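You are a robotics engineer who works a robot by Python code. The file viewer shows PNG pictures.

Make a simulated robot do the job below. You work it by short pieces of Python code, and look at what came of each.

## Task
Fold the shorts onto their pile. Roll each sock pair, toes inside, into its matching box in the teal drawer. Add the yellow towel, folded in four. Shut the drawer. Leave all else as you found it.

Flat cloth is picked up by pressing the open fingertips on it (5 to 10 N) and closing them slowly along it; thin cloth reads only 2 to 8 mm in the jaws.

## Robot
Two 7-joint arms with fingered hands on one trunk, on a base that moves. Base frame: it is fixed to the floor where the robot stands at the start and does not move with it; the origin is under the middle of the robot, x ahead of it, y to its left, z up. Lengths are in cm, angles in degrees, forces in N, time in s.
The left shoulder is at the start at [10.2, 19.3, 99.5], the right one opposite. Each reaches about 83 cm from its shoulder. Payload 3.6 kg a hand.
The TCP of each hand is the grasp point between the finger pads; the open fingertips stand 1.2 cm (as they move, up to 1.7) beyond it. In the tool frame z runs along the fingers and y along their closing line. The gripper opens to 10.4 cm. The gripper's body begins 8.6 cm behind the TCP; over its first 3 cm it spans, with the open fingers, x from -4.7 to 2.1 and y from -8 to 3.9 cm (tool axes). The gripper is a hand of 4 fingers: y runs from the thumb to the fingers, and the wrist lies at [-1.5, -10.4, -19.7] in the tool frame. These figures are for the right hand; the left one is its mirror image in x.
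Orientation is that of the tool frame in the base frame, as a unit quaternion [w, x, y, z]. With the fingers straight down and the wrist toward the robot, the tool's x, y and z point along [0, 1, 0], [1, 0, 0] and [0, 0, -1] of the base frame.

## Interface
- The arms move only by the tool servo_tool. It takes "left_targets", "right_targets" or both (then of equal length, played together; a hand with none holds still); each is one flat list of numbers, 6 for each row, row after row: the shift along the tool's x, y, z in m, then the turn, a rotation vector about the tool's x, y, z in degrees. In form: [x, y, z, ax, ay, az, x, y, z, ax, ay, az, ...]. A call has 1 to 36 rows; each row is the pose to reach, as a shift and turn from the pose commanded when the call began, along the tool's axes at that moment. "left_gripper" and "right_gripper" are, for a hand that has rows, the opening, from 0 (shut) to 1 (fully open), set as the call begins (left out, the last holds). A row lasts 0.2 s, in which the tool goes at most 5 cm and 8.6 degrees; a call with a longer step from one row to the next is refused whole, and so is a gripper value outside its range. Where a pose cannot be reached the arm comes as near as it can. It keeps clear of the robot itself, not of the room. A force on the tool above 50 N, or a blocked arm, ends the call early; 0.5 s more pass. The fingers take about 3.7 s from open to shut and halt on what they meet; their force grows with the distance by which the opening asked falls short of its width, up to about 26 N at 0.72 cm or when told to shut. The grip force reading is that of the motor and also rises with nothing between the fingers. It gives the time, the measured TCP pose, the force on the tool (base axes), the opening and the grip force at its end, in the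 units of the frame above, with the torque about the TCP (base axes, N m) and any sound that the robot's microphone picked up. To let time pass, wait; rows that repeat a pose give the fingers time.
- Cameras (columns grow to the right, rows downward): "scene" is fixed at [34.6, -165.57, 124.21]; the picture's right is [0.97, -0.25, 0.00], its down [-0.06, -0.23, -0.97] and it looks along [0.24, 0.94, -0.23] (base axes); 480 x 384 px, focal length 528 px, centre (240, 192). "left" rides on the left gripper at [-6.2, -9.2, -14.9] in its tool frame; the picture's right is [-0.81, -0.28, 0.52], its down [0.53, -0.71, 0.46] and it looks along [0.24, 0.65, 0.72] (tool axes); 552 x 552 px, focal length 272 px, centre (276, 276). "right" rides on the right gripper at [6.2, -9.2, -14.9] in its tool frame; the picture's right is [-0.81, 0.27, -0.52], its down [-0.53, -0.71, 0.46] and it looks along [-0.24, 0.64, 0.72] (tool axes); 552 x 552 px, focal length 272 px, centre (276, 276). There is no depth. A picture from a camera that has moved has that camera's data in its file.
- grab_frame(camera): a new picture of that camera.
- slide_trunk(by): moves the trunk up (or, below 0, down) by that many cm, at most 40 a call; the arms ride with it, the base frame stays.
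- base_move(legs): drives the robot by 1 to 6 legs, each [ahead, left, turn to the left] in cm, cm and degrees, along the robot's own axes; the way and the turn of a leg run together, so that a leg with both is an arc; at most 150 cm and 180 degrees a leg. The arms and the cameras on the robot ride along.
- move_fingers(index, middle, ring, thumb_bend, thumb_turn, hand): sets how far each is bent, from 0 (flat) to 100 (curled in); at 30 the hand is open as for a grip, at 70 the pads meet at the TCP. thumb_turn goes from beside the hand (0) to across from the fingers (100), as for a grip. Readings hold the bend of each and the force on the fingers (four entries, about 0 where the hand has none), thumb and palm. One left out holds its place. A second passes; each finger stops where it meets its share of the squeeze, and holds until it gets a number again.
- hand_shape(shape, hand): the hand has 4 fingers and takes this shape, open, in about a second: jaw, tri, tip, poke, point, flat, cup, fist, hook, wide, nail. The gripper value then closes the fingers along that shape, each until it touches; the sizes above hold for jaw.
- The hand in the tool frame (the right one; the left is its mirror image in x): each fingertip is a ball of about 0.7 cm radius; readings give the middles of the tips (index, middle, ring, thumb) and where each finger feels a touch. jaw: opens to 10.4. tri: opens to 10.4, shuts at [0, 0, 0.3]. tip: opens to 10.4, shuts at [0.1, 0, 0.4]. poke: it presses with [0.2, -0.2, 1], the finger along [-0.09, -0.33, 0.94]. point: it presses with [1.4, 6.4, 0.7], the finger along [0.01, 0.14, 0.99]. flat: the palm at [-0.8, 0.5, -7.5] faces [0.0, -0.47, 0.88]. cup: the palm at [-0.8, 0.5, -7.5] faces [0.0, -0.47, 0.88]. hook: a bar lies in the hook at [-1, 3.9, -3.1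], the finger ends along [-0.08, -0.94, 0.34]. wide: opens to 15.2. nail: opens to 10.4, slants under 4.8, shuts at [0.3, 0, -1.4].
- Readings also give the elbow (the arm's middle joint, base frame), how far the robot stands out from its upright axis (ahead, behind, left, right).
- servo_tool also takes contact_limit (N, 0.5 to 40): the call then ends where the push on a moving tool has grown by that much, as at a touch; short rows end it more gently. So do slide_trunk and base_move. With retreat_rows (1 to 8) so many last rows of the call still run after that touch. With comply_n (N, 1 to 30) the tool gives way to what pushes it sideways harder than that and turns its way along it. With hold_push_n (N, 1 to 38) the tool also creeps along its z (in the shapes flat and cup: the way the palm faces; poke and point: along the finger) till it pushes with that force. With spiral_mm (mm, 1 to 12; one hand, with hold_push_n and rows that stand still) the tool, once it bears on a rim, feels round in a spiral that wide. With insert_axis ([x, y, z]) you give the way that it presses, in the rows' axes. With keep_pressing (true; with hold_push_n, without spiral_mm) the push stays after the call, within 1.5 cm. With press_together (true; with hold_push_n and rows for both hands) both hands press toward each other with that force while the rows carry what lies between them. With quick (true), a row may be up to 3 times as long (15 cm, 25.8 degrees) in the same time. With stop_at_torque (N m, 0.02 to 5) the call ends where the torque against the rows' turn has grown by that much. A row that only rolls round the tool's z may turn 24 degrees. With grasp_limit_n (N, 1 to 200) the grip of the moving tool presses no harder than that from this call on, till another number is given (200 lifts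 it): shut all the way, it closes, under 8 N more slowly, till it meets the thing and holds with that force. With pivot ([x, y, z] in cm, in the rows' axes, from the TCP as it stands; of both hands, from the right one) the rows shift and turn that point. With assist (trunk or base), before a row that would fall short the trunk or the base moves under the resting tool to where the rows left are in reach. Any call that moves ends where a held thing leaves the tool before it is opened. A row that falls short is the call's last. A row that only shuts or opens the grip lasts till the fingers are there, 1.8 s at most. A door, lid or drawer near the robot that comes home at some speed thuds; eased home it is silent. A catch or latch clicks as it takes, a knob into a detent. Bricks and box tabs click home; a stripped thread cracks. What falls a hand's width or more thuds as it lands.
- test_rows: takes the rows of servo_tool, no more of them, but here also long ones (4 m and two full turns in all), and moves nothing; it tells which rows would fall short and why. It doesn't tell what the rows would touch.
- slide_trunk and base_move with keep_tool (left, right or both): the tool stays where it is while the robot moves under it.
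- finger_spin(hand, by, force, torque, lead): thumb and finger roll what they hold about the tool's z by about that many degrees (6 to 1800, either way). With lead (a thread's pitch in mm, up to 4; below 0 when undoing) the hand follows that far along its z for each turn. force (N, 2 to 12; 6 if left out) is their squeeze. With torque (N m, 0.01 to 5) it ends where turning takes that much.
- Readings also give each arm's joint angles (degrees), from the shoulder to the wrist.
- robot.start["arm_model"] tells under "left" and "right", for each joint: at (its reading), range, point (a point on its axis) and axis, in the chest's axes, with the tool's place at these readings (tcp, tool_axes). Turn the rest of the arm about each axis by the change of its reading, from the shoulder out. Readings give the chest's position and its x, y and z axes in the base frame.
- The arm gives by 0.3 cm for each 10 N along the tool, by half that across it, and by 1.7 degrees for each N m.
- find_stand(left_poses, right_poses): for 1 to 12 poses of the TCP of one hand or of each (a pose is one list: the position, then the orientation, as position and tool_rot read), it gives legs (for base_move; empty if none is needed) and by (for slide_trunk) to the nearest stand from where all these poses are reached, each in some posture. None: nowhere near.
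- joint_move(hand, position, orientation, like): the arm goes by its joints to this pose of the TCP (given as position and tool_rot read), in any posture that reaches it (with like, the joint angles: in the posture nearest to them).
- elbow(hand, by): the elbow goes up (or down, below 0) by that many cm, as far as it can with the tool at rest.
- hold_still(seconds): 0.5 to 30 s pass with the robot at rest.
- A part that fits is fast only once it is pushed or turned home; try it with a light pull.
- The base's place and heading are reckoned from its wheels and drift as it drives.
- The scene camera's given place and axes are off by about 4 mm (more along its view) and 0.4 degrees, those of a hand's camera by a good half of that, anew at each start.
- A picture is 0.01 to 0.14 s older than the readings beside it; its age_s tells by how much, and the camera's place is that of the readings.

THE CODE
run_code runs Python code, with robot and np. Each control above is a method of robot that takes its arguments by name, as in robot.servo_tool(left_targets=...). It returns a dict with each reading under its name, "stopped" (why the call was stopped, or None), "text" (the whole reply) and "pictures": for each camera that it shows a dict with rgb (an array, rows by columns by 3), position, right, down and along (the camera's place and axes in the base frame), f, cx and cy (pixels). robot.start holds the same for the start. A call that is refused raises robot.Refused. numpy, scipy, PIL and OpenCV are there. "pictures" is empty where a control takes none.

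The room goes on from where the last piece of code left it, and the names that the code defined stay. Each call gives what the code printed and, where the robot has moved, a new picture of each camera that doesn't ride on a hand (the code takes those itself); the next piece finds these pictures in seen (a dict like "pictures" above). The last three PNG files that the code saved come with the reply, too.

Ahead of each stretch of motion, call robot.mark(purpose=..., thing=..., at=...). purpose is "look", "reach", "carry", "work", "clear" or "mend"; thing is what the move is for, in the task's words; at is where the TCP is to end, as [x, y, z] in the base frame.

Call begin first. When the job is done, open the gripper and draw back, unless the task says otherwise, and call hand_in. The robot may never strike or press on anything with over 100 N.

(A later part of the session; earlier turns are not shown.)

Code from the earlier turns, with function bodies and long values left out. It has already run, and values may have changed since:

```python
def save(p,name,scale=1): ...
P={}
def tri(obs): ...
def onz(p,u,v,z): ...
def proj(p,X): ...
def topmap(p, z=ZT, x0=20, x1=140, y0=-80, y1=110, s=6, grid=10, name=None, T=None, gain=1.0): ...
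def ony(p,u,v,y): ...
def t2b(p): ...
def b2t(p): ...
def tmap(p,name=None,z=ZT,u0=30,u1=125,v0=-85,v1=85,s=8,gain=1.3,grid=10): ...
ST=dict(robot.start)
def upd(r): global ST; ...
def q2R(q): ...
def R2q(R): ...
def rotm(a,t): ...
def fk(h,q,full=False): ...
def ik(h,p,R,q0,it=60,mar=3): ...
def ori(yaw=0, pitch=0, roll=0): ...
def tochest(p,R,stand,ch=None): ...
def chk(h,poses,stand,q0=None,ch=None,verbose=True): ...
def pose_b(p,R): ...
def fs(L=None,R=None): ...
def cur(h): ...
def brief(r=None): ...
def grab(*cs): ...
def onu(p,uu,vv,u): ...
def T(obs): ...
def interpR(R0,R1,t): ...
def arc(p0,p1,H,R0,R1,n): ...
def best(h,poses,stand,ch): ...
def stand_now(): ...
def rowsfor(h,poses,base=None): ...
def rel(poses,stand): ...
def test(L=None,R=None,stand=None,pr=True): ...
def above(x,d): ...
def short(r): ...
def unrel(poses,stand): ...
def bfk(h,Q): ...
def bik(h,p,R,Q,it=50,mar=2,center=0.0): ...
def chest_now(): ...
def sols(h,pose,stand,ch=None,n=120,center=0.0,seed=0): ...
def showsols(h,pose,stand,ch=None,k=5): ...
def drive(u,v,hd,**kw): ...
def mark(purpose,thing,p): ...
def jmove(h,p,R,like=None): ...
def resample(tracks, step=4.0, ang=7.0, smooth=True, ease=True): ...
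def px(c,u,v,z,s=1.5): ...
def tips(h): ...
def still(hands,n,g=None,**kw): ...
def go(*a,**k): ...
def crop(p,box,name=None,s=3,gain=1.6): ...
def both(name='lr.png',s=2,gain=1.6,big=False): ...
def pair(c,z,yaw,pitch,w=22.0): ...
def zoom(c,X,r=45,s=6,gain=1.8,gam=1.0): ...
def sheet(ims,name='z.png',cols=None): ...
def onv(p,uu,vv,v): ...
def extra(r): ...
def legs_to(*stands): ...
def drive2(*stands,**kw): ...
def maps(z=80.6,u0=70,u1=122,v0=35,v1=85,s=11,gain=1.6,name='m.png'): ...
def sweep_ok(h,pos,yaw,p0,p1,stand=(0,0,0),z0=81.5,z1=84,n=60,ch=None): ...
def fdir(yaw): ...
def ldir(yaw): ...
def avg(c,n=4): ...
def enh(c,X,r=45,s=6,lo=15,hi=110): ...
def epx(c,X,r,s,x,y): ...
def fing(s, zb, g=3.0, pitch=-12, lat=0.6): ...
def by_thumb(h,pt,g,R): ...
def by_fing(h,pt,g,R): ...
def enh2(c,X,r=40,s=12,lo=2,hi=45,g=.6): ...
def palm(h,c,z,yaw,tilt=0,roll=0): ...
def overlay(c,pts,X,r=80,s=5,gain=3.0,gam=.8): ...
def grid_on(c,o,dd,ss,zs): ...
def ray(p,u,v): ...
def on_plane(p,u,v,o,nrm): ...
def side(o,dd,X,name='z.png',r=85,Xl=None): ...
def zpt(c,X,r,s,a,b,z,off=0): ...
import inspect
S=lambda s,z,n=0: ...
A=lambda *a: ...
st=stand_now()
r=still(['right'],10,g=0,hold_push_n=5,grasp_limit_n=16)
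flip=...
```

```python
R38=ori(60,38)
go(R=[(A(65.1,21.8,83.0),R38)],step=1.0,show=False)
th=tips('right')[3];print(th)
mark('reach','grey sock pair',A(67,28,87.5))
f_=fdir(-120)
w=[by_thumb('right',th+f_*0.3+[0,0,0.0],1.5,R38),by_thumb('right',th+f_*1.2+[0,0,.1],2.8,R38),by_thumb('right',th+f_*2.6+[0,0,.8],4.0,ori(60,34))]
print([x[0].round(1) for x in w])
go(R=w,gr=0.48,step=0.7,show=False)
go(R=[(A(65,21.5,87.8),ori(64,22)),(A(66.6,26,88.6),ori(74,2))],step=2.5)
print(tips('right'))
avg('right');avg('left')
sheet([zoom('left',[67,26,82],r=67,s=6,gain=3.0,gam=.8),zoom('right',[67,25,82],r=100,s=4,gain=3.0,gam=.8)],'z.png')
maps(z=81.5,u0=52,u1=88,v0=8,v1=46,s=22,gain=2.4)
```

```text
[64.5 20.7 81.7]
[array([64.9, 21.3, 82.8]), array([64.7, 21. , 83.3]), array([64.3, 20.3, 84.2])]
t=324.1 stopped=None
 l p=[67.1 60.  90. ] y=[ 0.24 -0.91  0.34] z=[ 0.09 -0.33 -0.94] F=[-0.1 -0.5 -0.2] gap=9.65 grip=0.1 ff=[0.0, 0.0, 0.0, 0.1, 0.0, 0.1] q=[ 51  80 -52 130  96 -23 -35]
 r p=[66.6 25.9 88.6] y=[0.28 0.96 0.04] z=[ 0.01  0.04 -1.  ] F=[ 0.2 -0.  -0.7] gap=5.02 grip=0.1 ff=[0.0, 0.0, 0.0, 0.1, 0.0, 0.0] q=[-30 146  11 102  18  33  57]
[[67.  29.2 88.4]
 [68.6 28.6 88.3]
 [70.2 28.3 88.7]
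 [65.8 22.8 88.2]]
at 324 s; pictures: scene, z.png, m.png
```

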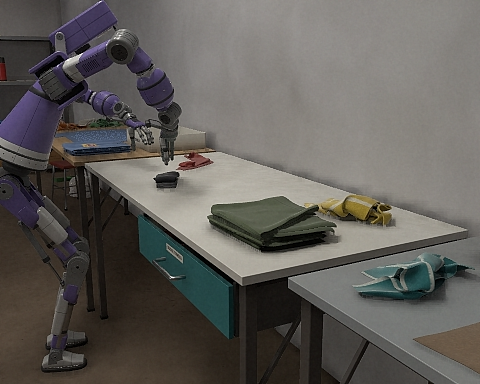

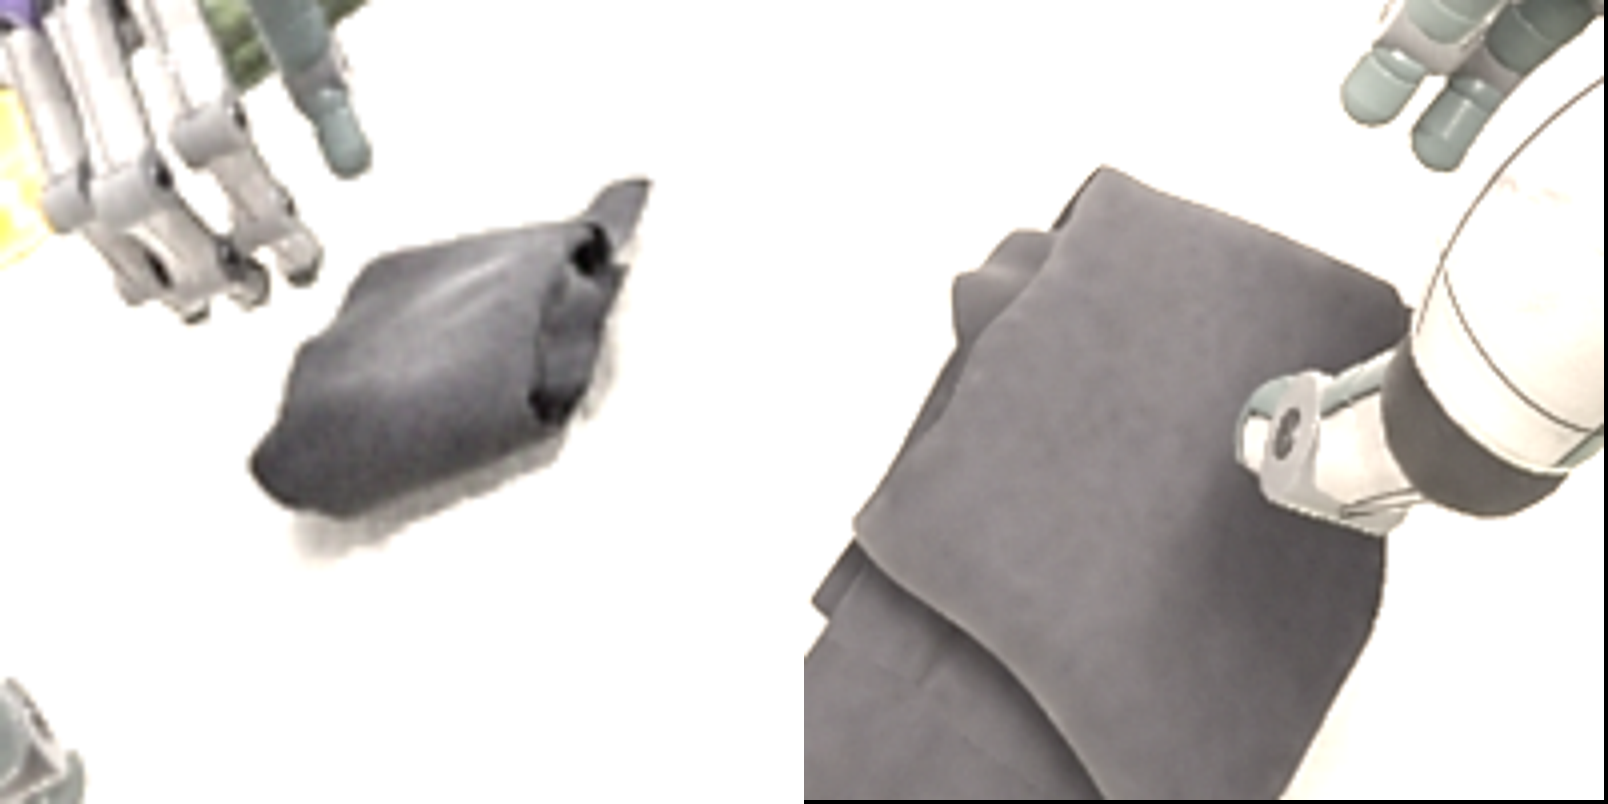

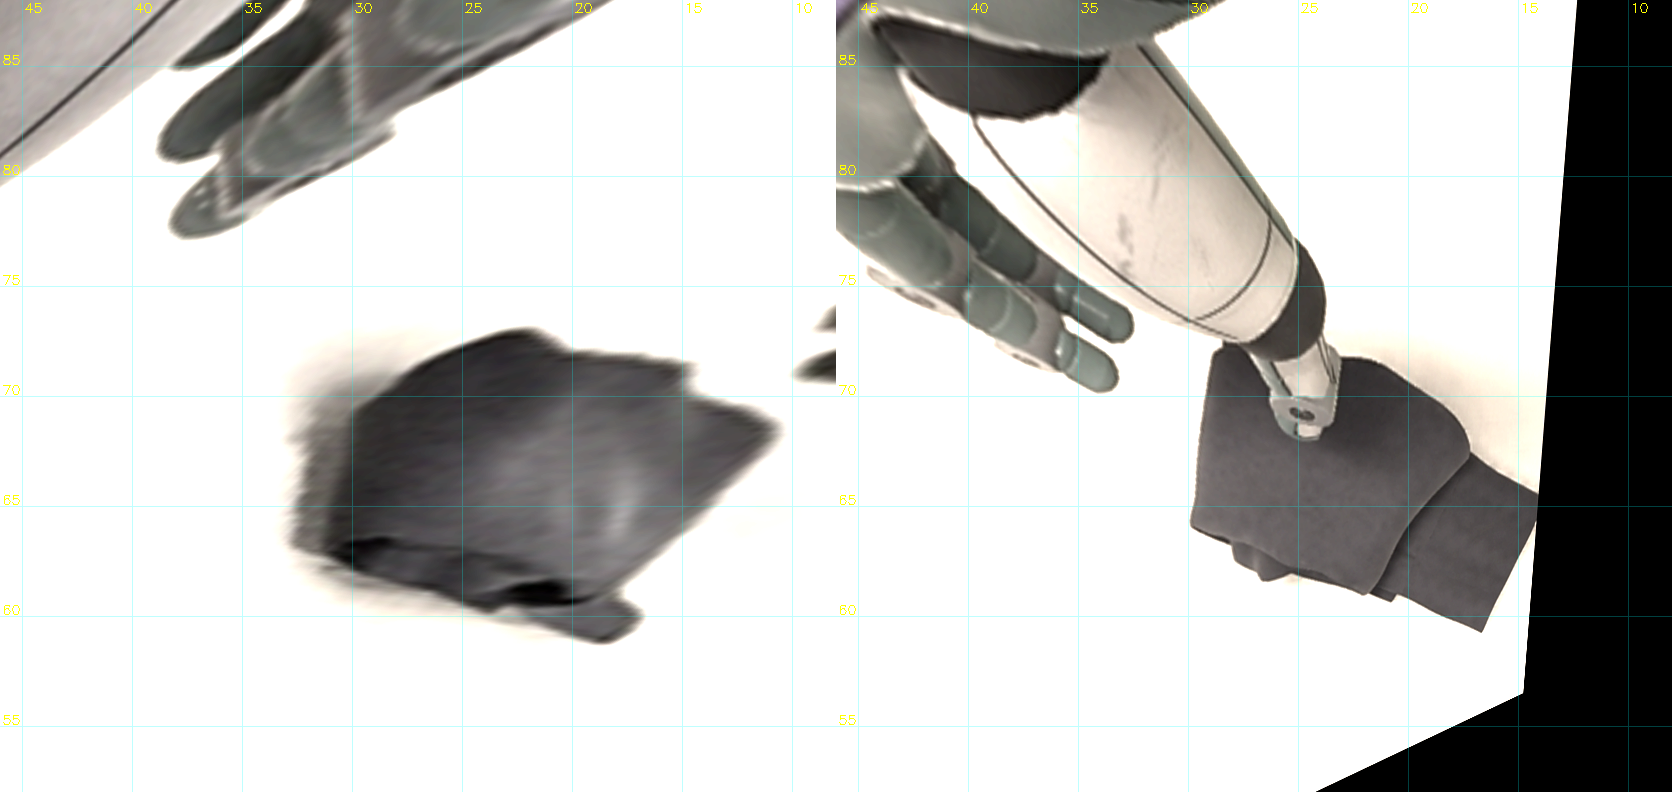

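```python
st=stand_now()
Lp=[(A(73,58,93),ori(-35,14)),(A(80,53,92),ori(5,8)),(A(84.5,49,88),ori(34,4))]
Lq=[(A(85.4,49.5,81.3),ori(34,0)),(A(85,52,100),ori(20,0)),(A(76,66,113),ori(-60,0)),(A(75,55,98),ori(-70,0)),(A(74,42,86),ori(-65,0)),(A(71,48,83),ori(-65,40)),(A(73,42,81.7),ori(-70,-10)),(A(71,57,83),ori(-100,38)),(A(71,50,81.7),ori(-90,-10)),(A(73,64,83),ori(-115,38))]
print(short(test(Lp+Lq,[(A(64,18,94),ori(55,20))]*13,pr=False)))
for pose in Lq[:1]+Lq[2:3]+Lq[5:8]: showsols('left',pose,st,k=3);print()
for pose in [(A(62,20,90),ori(45,25)),(A(62,28,92),ori(35,30))]: showsols('right',pose,st,k=4);print()
```

```text
every row is in reach
l [85. 50. 81.] mar 33 [ 109   15 -114   79   53  -82  123] elb [ 37.  24. 114.] wr [ 50.   2. 101.]
l [85. 50. 81.] mar 30 [ 105   16 -108   79 -131   85  -59] elb [ 36.  25. 112.] wr [ 50.   2. 101.]
l [85. 50. 81.] mar 16 [ 80  15 -68  79  17 -99  99] elb [ 32.  24. 102.] wr [ 50.   2. 101.]

l [ 76.  66. 113.] mar 30 [-35 107  83 114 109 -68  -5] elb [ 17.  48. 124.] wr [ 39.  31. 133.]
l [ 76.  66. 113.] mar 30 [107  69 -52 114 100 -81  -2] elb [ 20.  47. 119.] wr [ 39.  31. 133.]
l [ 76.  66. 113.] mar 30 [  1 115  38 114 123 -54 -13] elb [ 15.  46. 131.] wr [ 39.  31. 133.]

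l [71. 48. 83.] mar 32 [ 58  55 -74 112  98   8 -50] elb [ 17.  43. 102.] wr [33. 21. 91.]
l [71. 48. 83.] mar 32 [ 43  52 -56 112  60  -2 -18] elb [14. 42. 99.] wr [33. 21. 91.]
l [71. 48. 83.] mar 32 [ 45  52 -58 112  25  -1  19] elb [ 15.  42. 100.] wr [33. 21. 91.]

l [73. 42. 82.] mar 47 [100  27 -98  97  64 -51  19] elb [ 34.  31. 110.] wr [ 45.   5. 103.]
l [73. 42. 82.] mar 41 [ 71  22 -60  97  49 -74   2] elb [29. 28. 99.] wr [ 45.   5. 103.]
l [73. 42. 82.] mar 22 [ 119   20 -125   97 -107   31 -150] elb [ 36.  27. 119.] wr [ 45.   5. 103.]

l [71. 57. 83.] mar 57 [ 79  59 -89  87 -14  52  62] elb [ 21.  44. 108.] wr [43. 33. 92.]
l [71. 57. 83.] mar 56 [ 54  54 -51  87 -40  59  79] elb [ 17.  43. 102.] wr [43. 33. 92.]
l [71. 57. 83.] mar 44 [ 41  42 -25  87 120 -71 -90] elb [15. 39. 97.] wr [43. 33. 92.]

r [62. 20. 90.] mar 31 [-23  95  15 113  -8  25  73] elb [ 11. -51. 119.] wr [ 33. -41. 103.]
r [62. 20. 90.] mar 31 [-17 116  -6 113  45  32  27] elb [ 18. -48. 127.] wr [ 33. -41. 103.]
r [62. 20. 90.] mar 31 [ 20  34  21 113  90 -78 -54] elb [  6. -38.  94.] wr [ 33. -41. 103.]
r [62. 20. 90.] mar 31 [ 15  84 -15 113 -36  29  96] elb [  8. -51. 115.] wr [ 33. -41. 103.]

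r [62. 28. 92.] mar 12 [ 24  -2  31 132  65 -96 -50] elb [  8. -20.  88.] wr [ 28. -33. 104.]
r [62. 28. 92.] mar 12 [ 10  32  14 132  76 -59 -36] elb [  2. -37.  93.] wr [ 28. -33. 104.]
r [62. 28. 92.] mar 12 [ 23  86 -30 132  45  -2  19] elb [  9. -51. 115.] wr [ 28. -33. 104.]
r [62. 28. 92.] mar 12 [-25  98  12 132 101  10 -33] elb [ 12. -50. 120.] wr [ 28. -33. 104.]
at 326 s; pictures: scene
```

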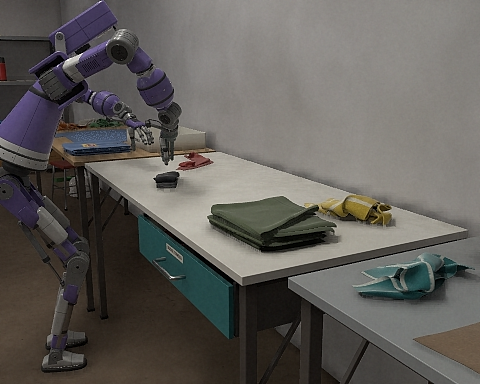

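```python
Rp=[(A(65.5,24,91),ori(66,12)),(A(63.5,22.5,92),ori(58,22)),(A(62,22,92),ori(50,30))]
mark('reach','red sock pair',Lq[0][0])
go(L=Lp,R=Rp,gl=0.66)
print(tips('left'))
avg('right');avg('left')
maps(z=81,u0=70,u1=110,v0=35,v1=82,s=19,gain=1.5)
sheet([zoom('left',[86,50,81],r=100,s=4,gain=1.5),zoom('right',[86,50,82],r=50,s=8,gain=1.5)],'z.png')
```

```text
t=330.2 stopped=None
 l p=[84.5 49.  88. ] y=[0.82 0.56 0.07] z=[ 0.06  0.04 -1.  ] F=[-0.3 -0.5 -0.2] gap=6.95 grip=0.0 ff=[0.0, 0.1, 0.0, 0.0, 0.0, 0.0] q=[  72    8  -49   88   -4 -112   83]
 r p=[62.  22.1 92. ] y=[0.56 0.66 0.5 ] z=[ 0.32  0.38 -0.87] F=[ 0.1  0.2 -0.5] gap=5.02 grip=0.1 ff=[0.0, 0.1, 0.1, 0.1, 0.1, 0.1] q=[-19 103   7 113  14  31  53]
[[88.4 50.9 87.9]
 [87.3 52.3 87.9]
 [86.4 53.6 88.3]
 [81.  46.7 87.4]]
at 330 s; pictures: scene, m.png, z.png
```

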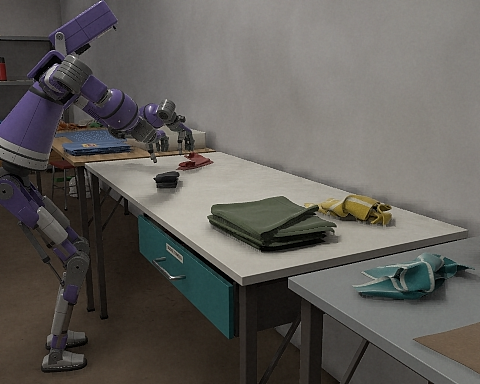

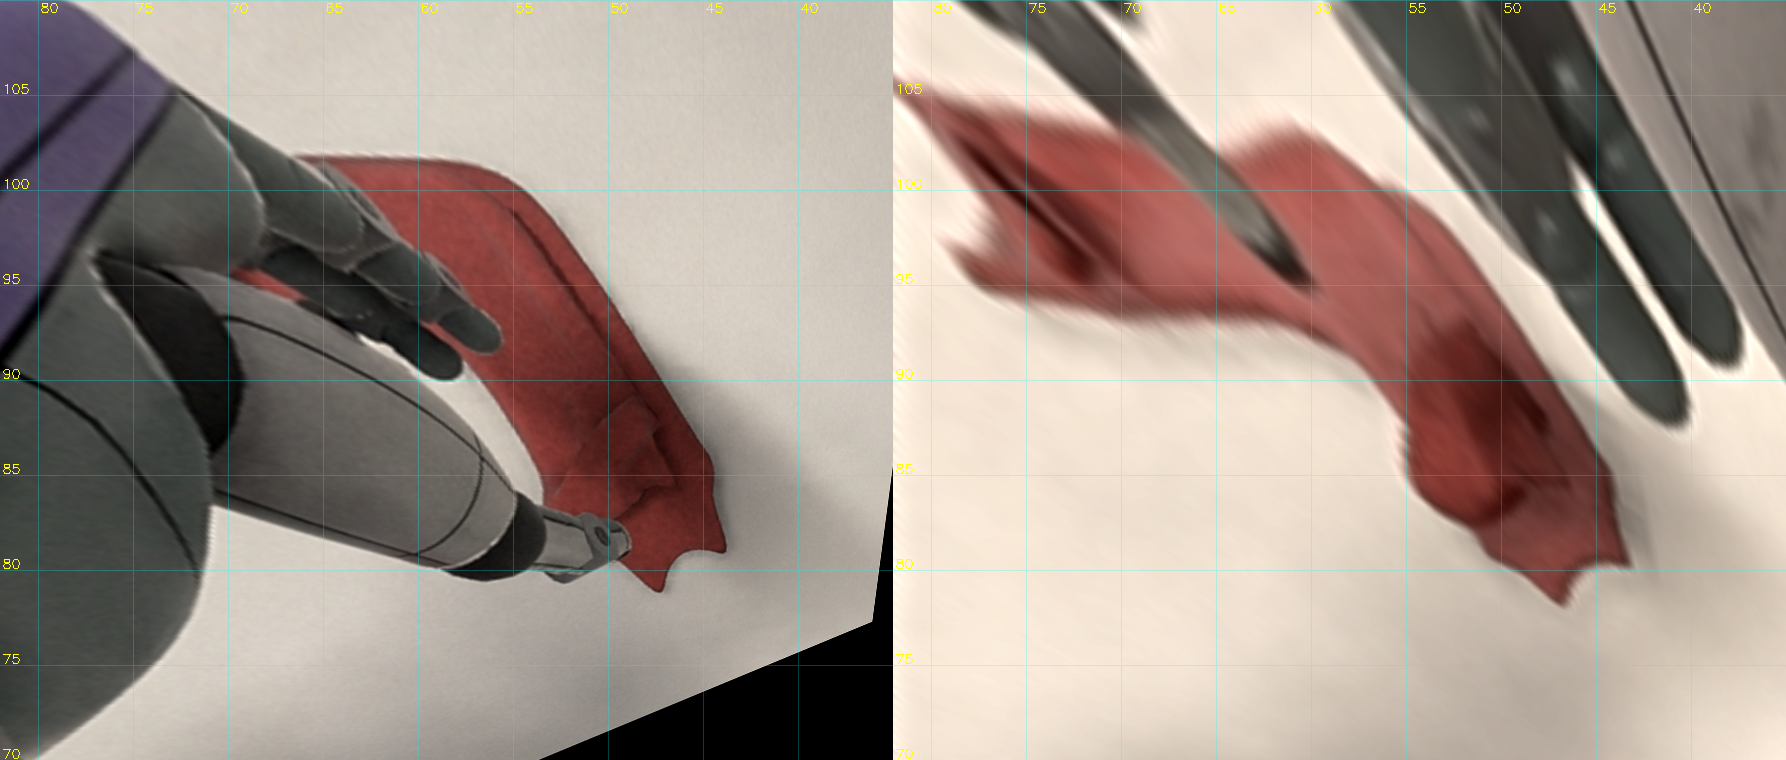

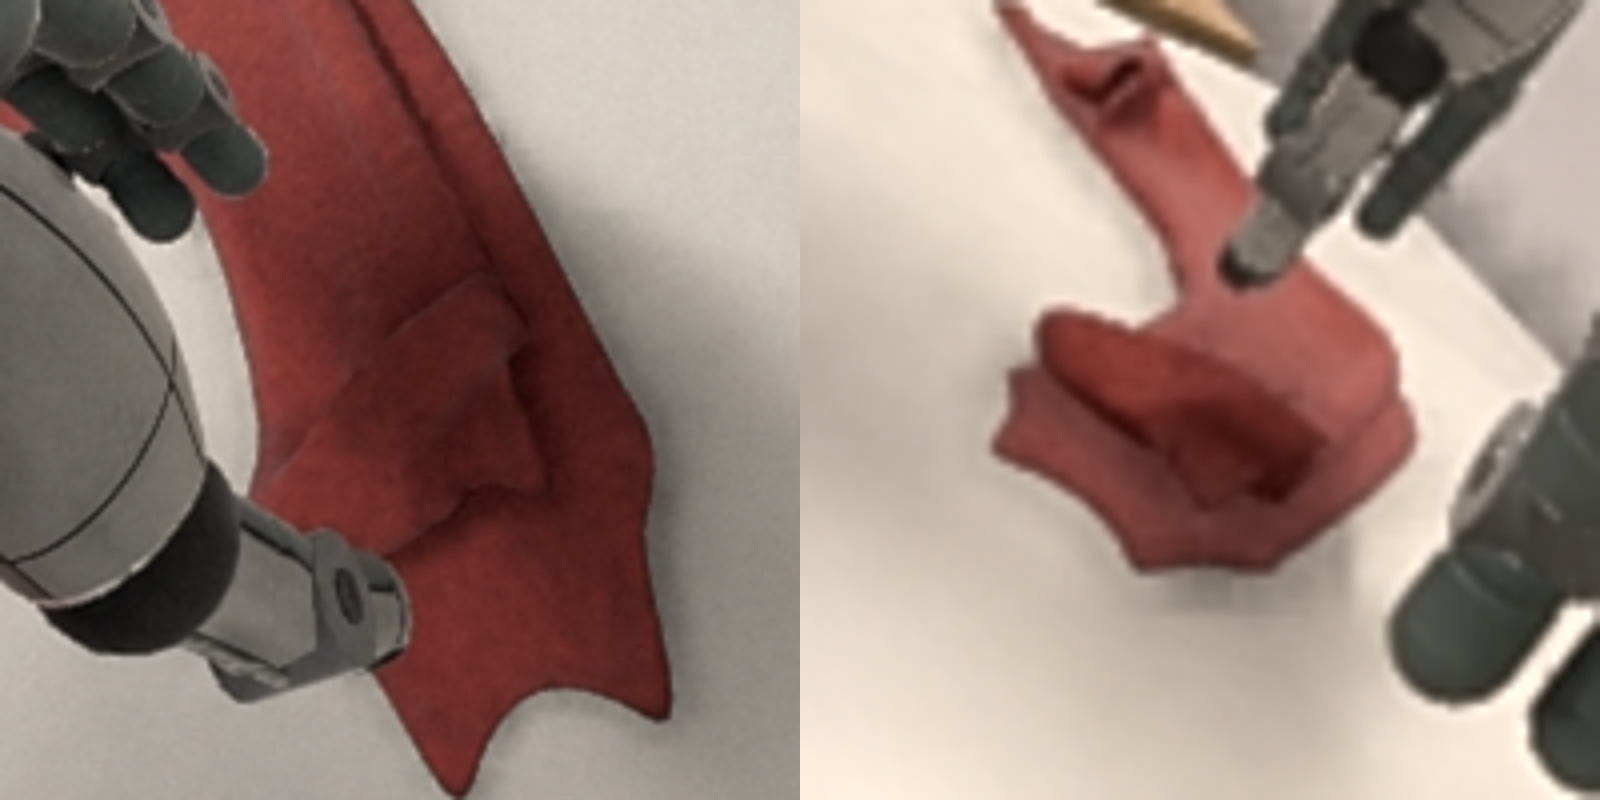

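```python
print(short(test([(A(85.5,49.3,82.2),ori(34,0)),(A(85.5,49.3,81.0),ori(34,0))],None,pr=False)))
go(L=[(A(85.4,49.3,85),ori(34,1)),(A(85.5,49.3,82.2),ori(34,0))],step=2)
r=still(['left'],5,hold_push_n=7);brief(r);print(tips('left'))
r=still(['left'],14,g=0,hold_push_n=7,grasp_limit_n=22);brief(r);print(tips('left'))
avg('right');avg('left')
sheet([zoom('left',[86,50,81],r=100,s=4,gain=1.5),zoom('right',[86,50,82],r=50,s=8,gain=1.5)],'z.png')
```

```text
every row is in reach
t=331.4 stopped=None
 l p=[85.5 49.3 82.2] y=[0.83 0.56 0.  ] z=[-0.  0. -1.] F=[-0.2 -0.1  0.2] gap=6.95 grip=0.1 ff=[0.1, 0.1, 0.1, 0.1, 0.0, 0.0] q=[  69    8  -49   79   -2 -103   84]
 r p=[62.  22.1 92. ] y=[0.56 0.66 0.5 ] z=[ 0.32  0.38 -0.87] F=[ 0.5  0.2 -0.6] gap=5.02 grip=0.0 ff=[0.1, 0.1, 0.0, 0.1, 0.0, 0.0] q=[-19 103   7 113  14  31  53]
   >> left_mean force: [-0.14, -0.35, 3.19]
   >> right_mean force: [0.23, 0.35, -0.53]
t=332.9 stopped=None
 l p=[85.6 49.3 81.4] y=[0.83 0.56 0.01] z=[ 0.01  0.01 -1.  ] F=[-0.6  0.2  6.2] gap=6.92 grip=0.0 ff=[0.0, 0.1, 0.0, 0.0, 0.0, 0.0] q=[  68    8  -49   78   -2 -101   85]
 r p=[62.  22.1 92. ] y=[0.56 0.66 0.5 ] z=[ 0.32  0.38 -0.87] F=[ 0.2  0.4 -0.6] gap=5.02 grip=0.0 ff=[0.1, 0.0, 0.1, 0.1, 0.0, 0.0] q=[-19 103   7 113  14  31  53]
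[[89.4 51.2 81. ]
 [88.5 52.5 81.1]
 [87.5 53.9 81.4]
 [82.  46.9 81. ]]
   >> left_mean force: [-0.44, 0.32, 6.92]
   >> right_mean force: [0.25, 0.32, -0.48]
t=339.0 stopped=None
 l p=[85.5 49.3 81.5] y=[0.83 0.56 0.  ] z=[ 0.  0. -1.] F=[-0.8  0.6  7.3] gap=0.00 grip=22.3 ff=[0.0, 0.0, 0.0, 0.0, 0.0, 0.0] q=[  68    8  -49   78   -2 -101   84]
 r p=[62.  22.1 92. ] y=[0.56 0.66 0.5 ] z=[ 0.32  0.38 -0.87] F=[ 0.4  0.2 -0.5] gap=5.02 grip=0.1 ff=[0.0, 0.1, 0.0, 0.1, 0.0, 0.1] q=[-19 103   7 113  14  31  53]
[[86.5 49.2 81.1]
 [85.6 50.5 81.1]
 [84.1 51.6 81.5]
 [84.8 48.7 81.1]]
at 339 s; pictures: scene, z.png
```

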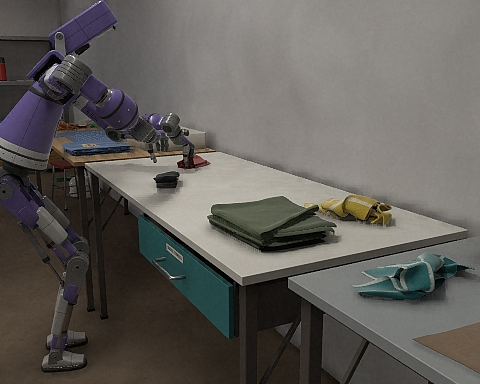

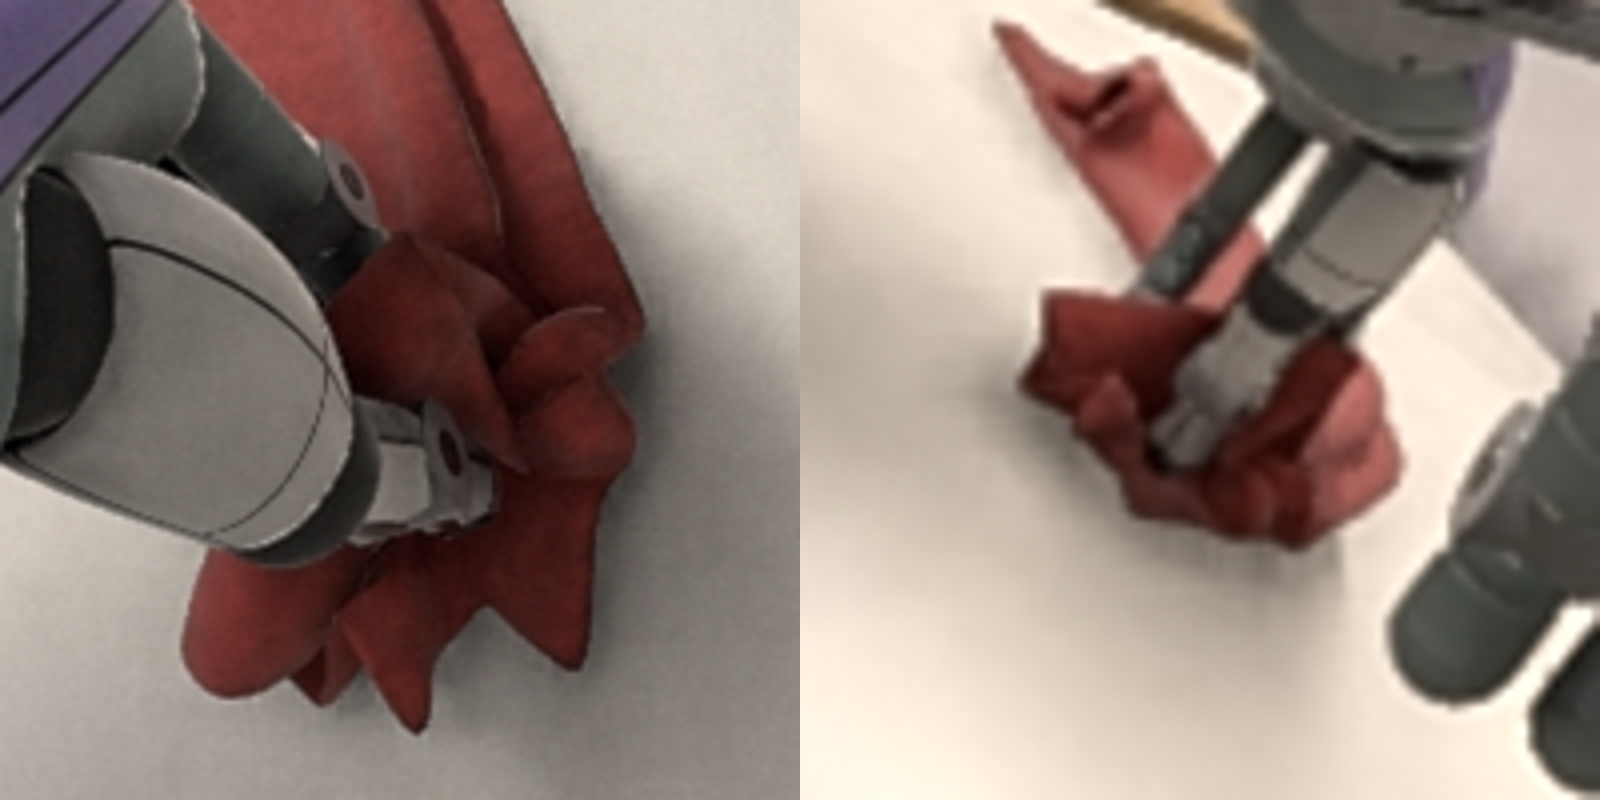

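```python
Lp=[(A(86.5,51,87),ori(30,0)),(A(87,55,97),ori(5,0)),(A(84,61,107),ori(-30,0)),(A(78,65,114),ori(-60,0))]
mark('work','red sock pair',A(72,47,83))
go(L=Lp,step=2.5,ang=7)
avg('right');avg('left');avg('scene')
sheet([zoom('left',[78,65,100],r=133,s=2,gain=1.6),zoom('right',[78,65,97],r=133,s=2,gain=1.5),zoom('scene',[78,65,97],r=53,s=5,gain=1.5)],'z.png')
both(big=True,gain=1.5)
```

```text
t=342.8 stopped=None
 l p=[ 78.2  65.1 113.7] y=[ 0.49 -0.87 -0.01] z=[-0.01  0.   -1.  ] F=[-0.1 -0.4 -0.4] gap=0.00 grip=22.2 ff=[0.0, 0.0, 0.0, 0.1, 0.0, 0.0] q=[  90   52  -24  108   88 -100   -2]
 r p=[62.  22.1 92. ] y=[0.56 0.66 0.5 ] z=[ 0.32  0.38 -0.87] F=[ 0.7  0.5 -0.4] gap=5.02 grip=0.1 ff=[0.0, 0.0, 0.0, 0.0, 0.1, 0.0] q=[-18 103   7 113  14  31  53]
at 344 s; pictures: scene, z.png, lr.png
```

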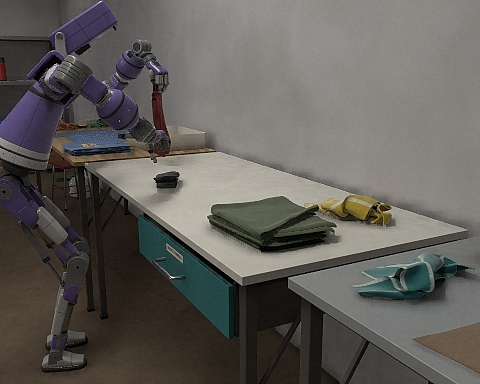

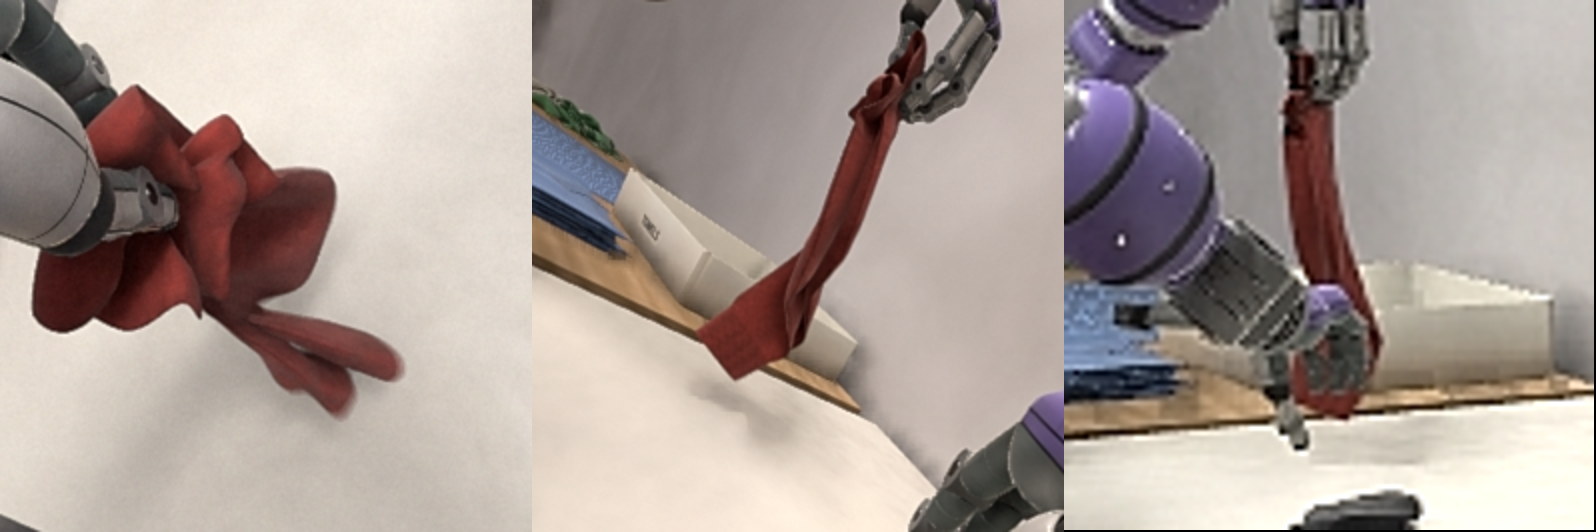

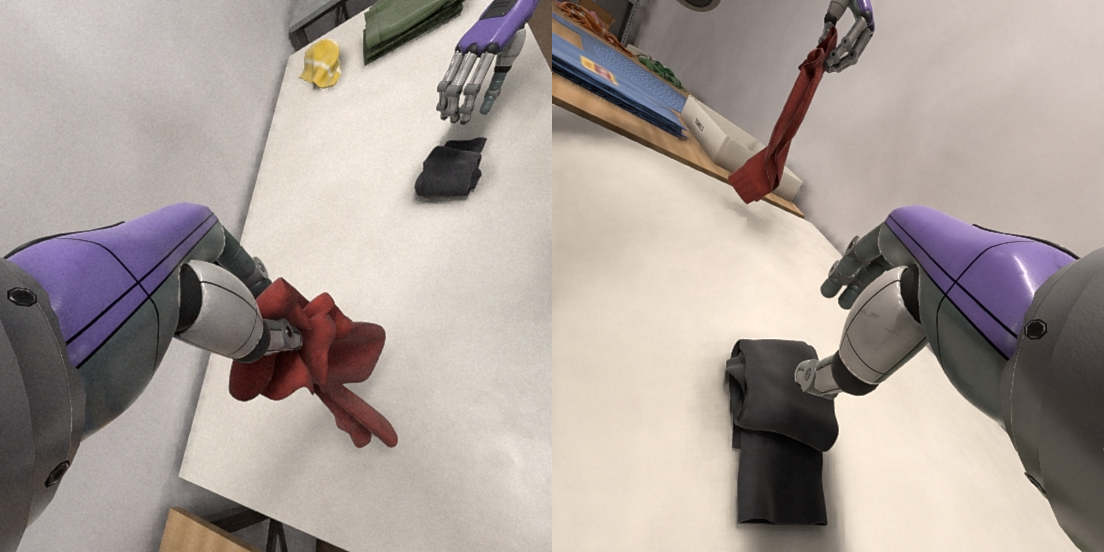

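```python
avg('right');avg('left')
a=crop(P['left'],(220,260,420,460),s=4,gain=2.2);b=crop(P['right'],(140,10,340,210),s=4,gain=2.4)
sheet([a,b],'z.png')
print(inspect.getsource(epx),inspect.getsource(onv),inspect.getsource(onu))
tmap(P['left'],name='m.png',z=88,u0=60,u1=95,v0=50,v1=85,s=20,gain=2,grid=5)
```

```text
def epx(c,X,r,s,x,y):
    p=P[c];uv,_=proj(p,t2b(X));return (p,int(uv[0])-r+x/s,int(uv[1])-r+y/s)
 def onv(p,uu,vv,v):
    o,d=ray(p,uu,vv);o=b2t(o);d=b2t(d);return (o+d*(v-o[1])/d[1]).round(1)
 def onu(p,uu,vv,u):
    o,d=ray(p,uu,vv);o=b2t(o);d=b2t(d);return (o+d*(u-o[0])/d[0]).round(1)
at 346 s; pictures: z.png, m.png
```

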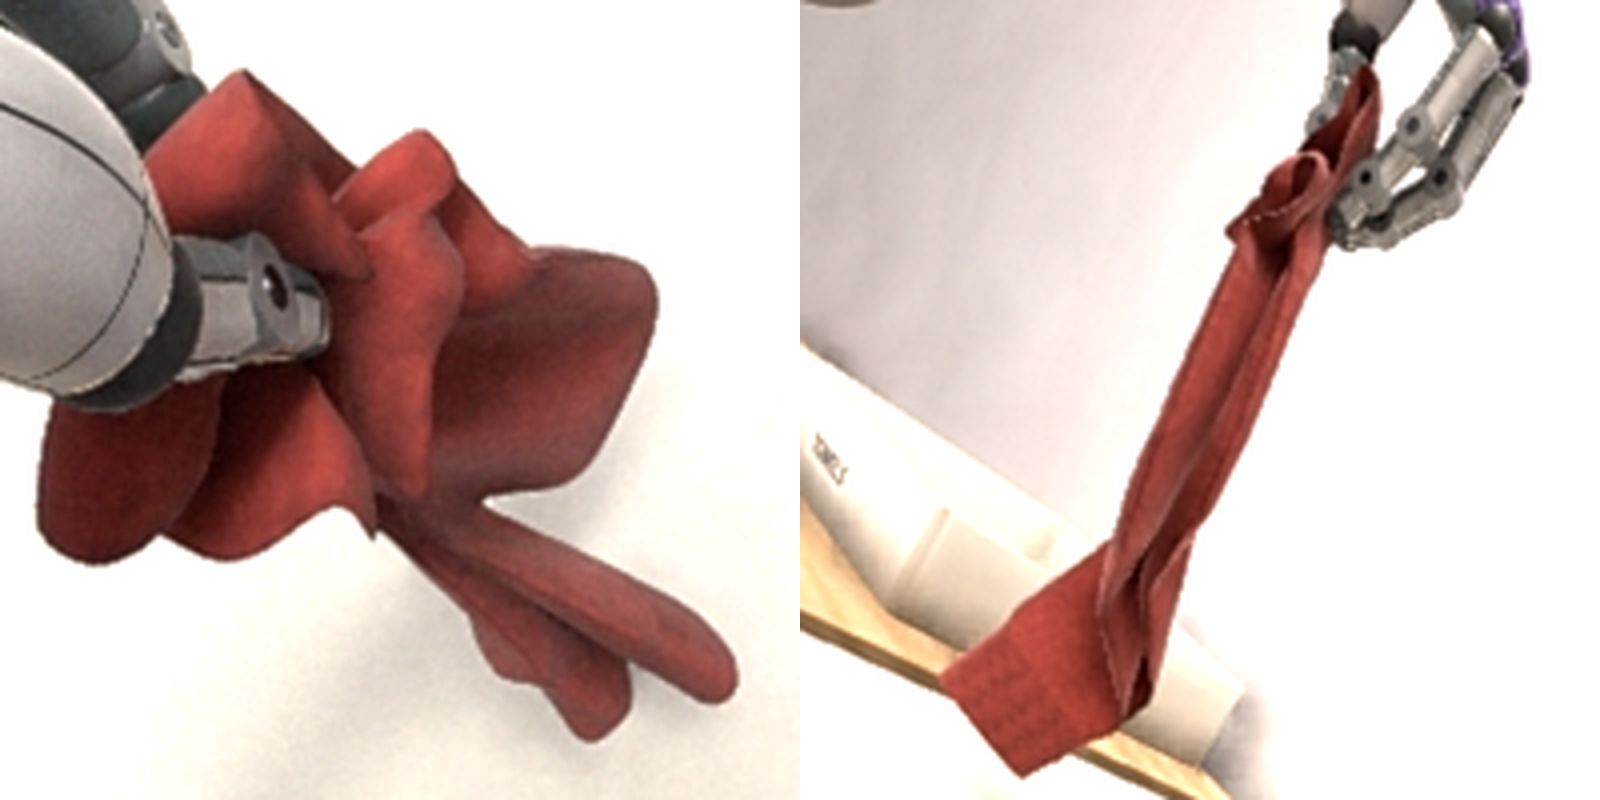

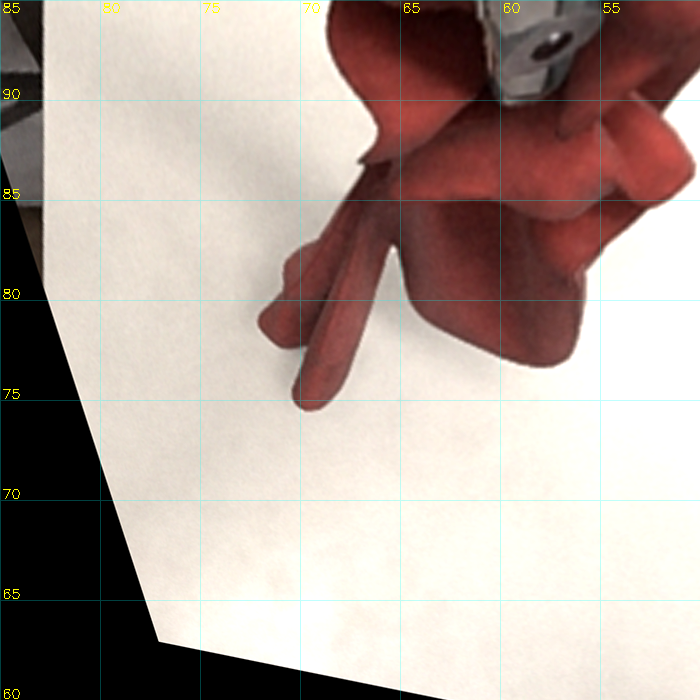

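```python
rayT=ray
def ray(p,u,v):
    dd=np.array(p['along'])+np.array(p['right'])*(u-p['cx'])/p['f']+np.array(p['down'])*(v-p['cy'])/p['f']
    return np.array(p['position'],float),dd/np.linalg.norm(dd)
def on_plane(p,u,v,o,nrm):
    a,dd=rayT(p,u,v);t=np.dot(np.array(o)-a,nrm)/np.dot(dd,nrm);return a+t*dd
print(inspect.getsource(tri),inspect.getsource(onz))
Lc=lambda a,b:(P['left'],220+a/4,260+b/4);Rc=lambda a,b:(P['right'],140+(a-800)/4,10+b/4)
for nm,l,r_ in [('cuff top',(728,690),(940,680)),('cuff bot',(728,690),(1022,778)),('heel a',(650,280),(1098,600)),('heel b',(650,280),(1130,715)),('heel c',(575,480),(1130,715)),('heel d',(575,480),(1098,620)),('inner',(485,500),(1130,715)),('inner2',(485,500),(1022,778)),('toe',(420,135),(1300,160))]:
    print(nm,T([Lc(*l),Rc(*r_)]))
avg('scene',6);crop(P['scene'],(135,70,195,170),name='s.png',s=10,gain=2)
```

```text
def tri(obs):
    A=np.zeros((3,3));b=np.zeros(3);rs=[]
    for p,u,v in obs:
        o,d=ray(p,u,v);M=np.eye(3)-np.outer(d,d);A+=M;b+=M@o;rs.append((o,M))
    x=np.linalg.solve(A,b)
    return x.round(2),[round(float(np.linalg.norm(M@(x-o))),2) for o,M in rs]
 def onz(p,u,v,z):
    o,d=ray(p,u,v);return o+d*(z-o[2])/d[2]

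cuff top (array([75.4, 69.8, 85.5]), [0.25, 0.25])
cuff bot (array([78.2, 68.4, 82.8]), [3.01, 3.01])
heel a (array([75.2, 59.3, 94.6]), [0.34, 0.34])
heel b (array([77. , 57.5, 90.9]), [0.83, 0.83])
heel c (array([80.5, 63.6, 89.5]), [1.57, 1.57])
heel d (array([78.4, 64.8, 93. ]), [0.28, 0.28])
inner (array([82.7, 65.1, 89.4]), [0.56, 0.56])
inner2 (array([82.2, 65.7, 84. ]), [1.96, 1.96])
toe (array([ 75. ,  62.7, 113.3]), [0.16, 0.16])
at 346 s; pictures: s.png
```

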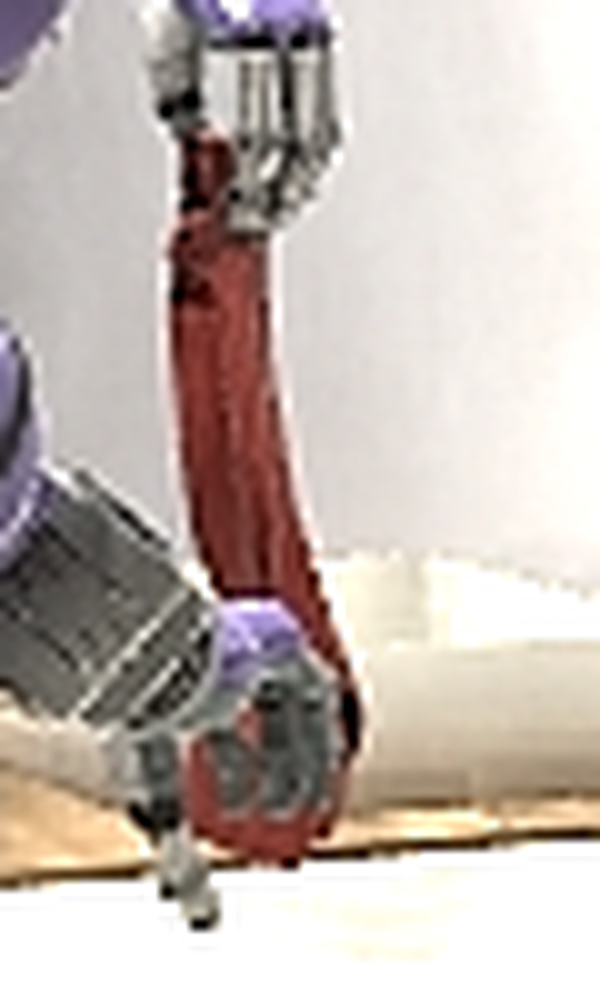

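```python
La=[(A(72,69,114),ori(-95,0)),(A(68,70,113),ori(-122,0)),(A(69,66.5,108),ori(-120,0)),(A(71,60,101),ori(-108,0))]
Lb=[(A(73,53,94),ori(-88,0)),(A(75,46,88),ori(-68,0)),(A(76.5,41,85.5),ori(-58,0))]
print(short(test(La+Lb+[(A(71,49,83),ori(-60,40))],None,pr=False)))
go(L=La,step=2.2,ang=6)
avg('right');avg('left');avg('scene')
sheet([zoom('left',[70,66,85],r=133,s=3,gain=1.8),zoom('right',[70,64,88],r=100,s=4,gain=1.8)],'z.png')
```

```text
every row is in reach
t=350.3 stopped=None
 l p=[ 71.   59.9 101. ] y=[-0.3  -0.95  0.  ] z=[-0. -0. -1.] F=[-0.2 -0.5 -0.5] gap=0.00 grip=22.3 ff=[0.0, 0.1, 0.0, 0.0, 0.0, 0.0] q=[ 82  55 -43 112 105 -87 -43]
 r p=[62.  22.1 92. ] y=[0.56 0.66 0.5 ] z=[ 0.32  0.38 -0.87] F=[ 0.6  0.4 -0.3] gap=5.02 grip=0.1 ff=[0.0, 0.0, 0.1, 0.1, 0.1, 0.1] q=[-18 103   7 113  14  31  53]
at 351 s; pictures: scene, z.png
```

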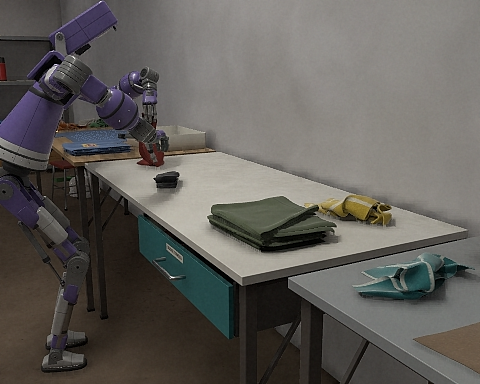

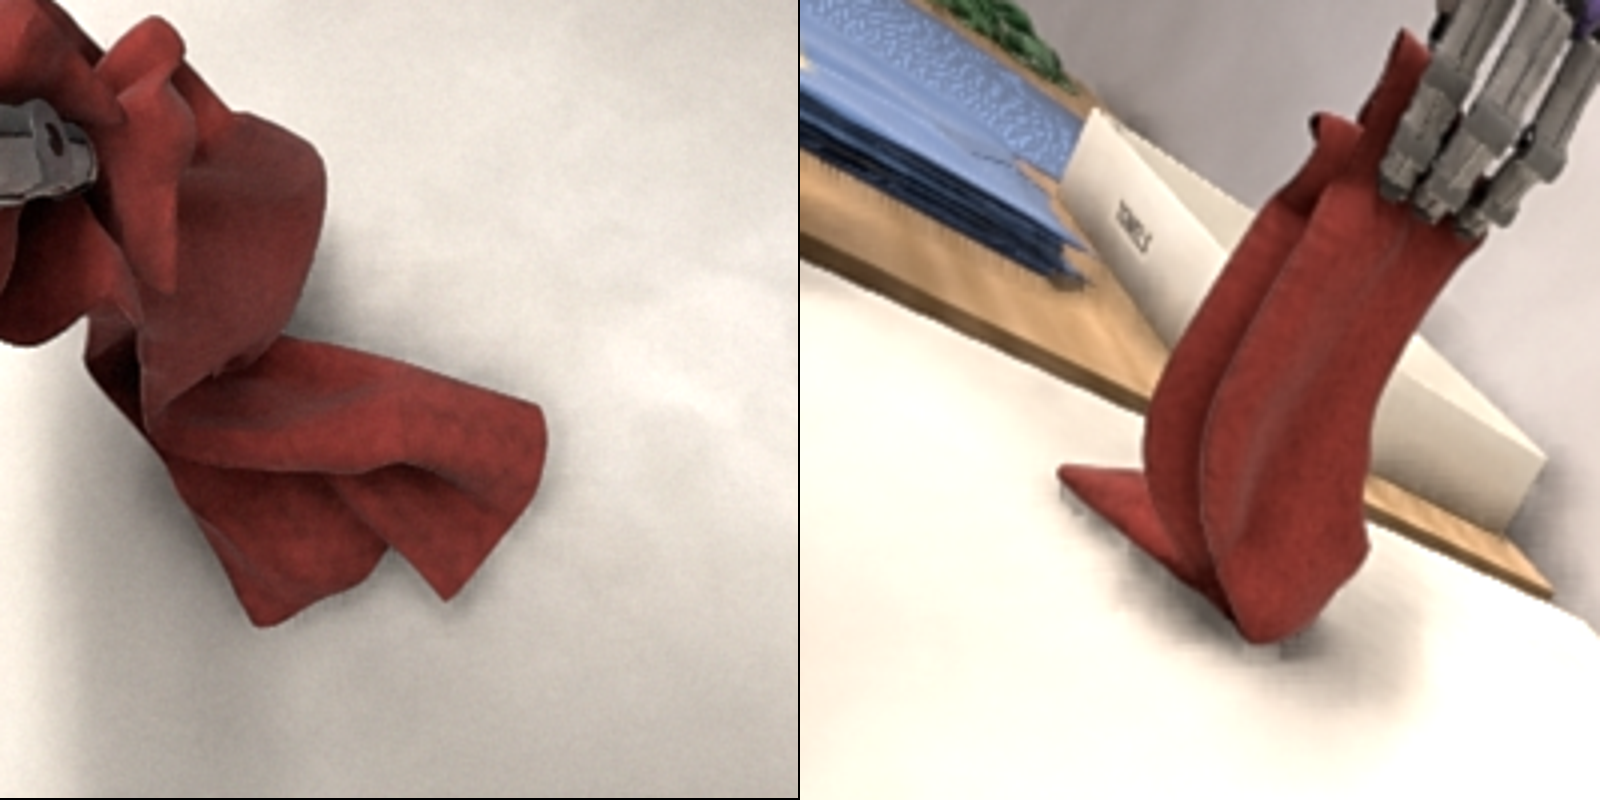

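```python
tmap(P['left'],name='m.png',z=80.8,u0=55,u1=95,v0=45,v1=85,s=22,gain=1.8,grid=5)
```

```text
at 351 s; pictures: m.png
```

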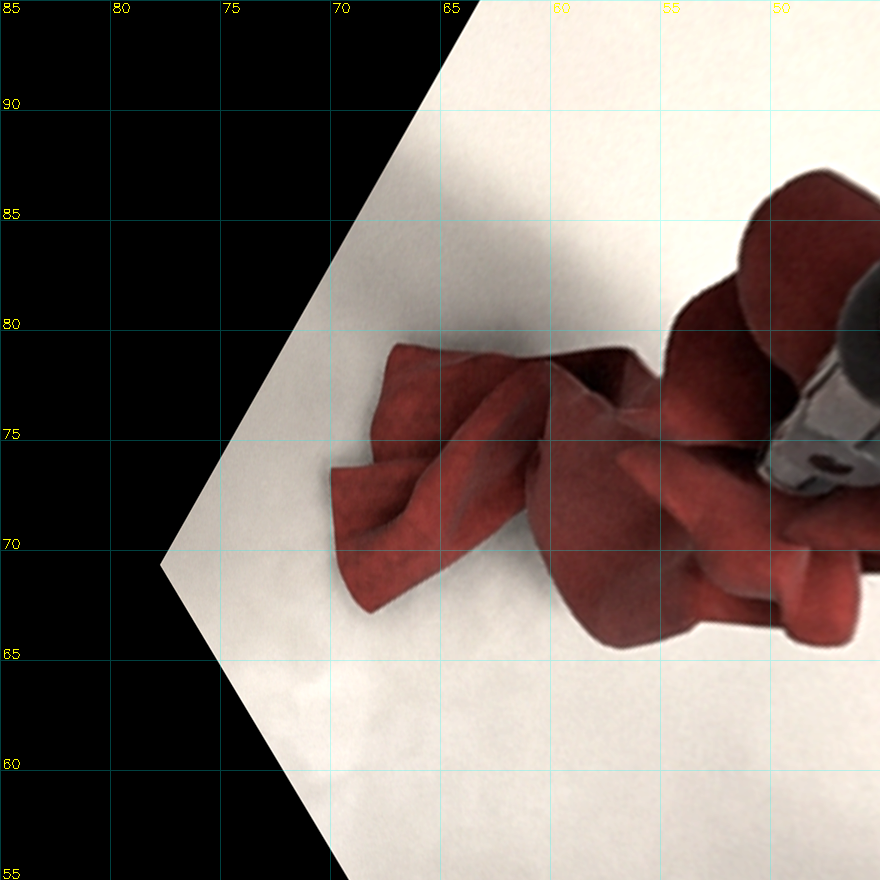

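```python
Lb=[(A(74.5,54.5,95.5),ori(-88,0)),(A(77.5,47.5,89.5),ori(-70,0)),(A(78.5,42,86),ori(-62,3)),(A(78,38,85),ori(-62,6))]
go(L=Lb,step=2.2,ang=6)
avg('right');avg('left')
maps(z=80.8,u0=58,u1=92,v0=30,v1=72,s=21,gain=1.7)
sheet([zoom('left',[75,48,81],r=133,s=3,gain=1.8),zoom('right',[75,48,82],r=80,s=5,gain=1.8)],'z.png')
```

```text
t=354.1 stopped=None
 l p=[78.  37.9 85.1] y=[ 0.47 -0.88  0.11] z=[ 0.05 -0.09 -0.99] F=[-0.4 -0.4 -0.2] gap=0.00 grip=22.0 ff=[0.0, 0.0, 0.0, 0.1, 0.0, 0.1] q=[ 72  23 -58  95  44 -60   8]
 r p=[62.  22.1 92. ] y=[0.56 0.66 0.5 ] z=[ 0.32  0.38 -0.87] F=[ 0.4  0.4 -0.4] gap=5.02 grip=0.1 ff=[0.0, 0.0, 0.0, 0.0, 0.0, 0.1] q=[-18 103   7 113  14  31  53]
at 354 s; pictures: scene, m.png, z.png
```

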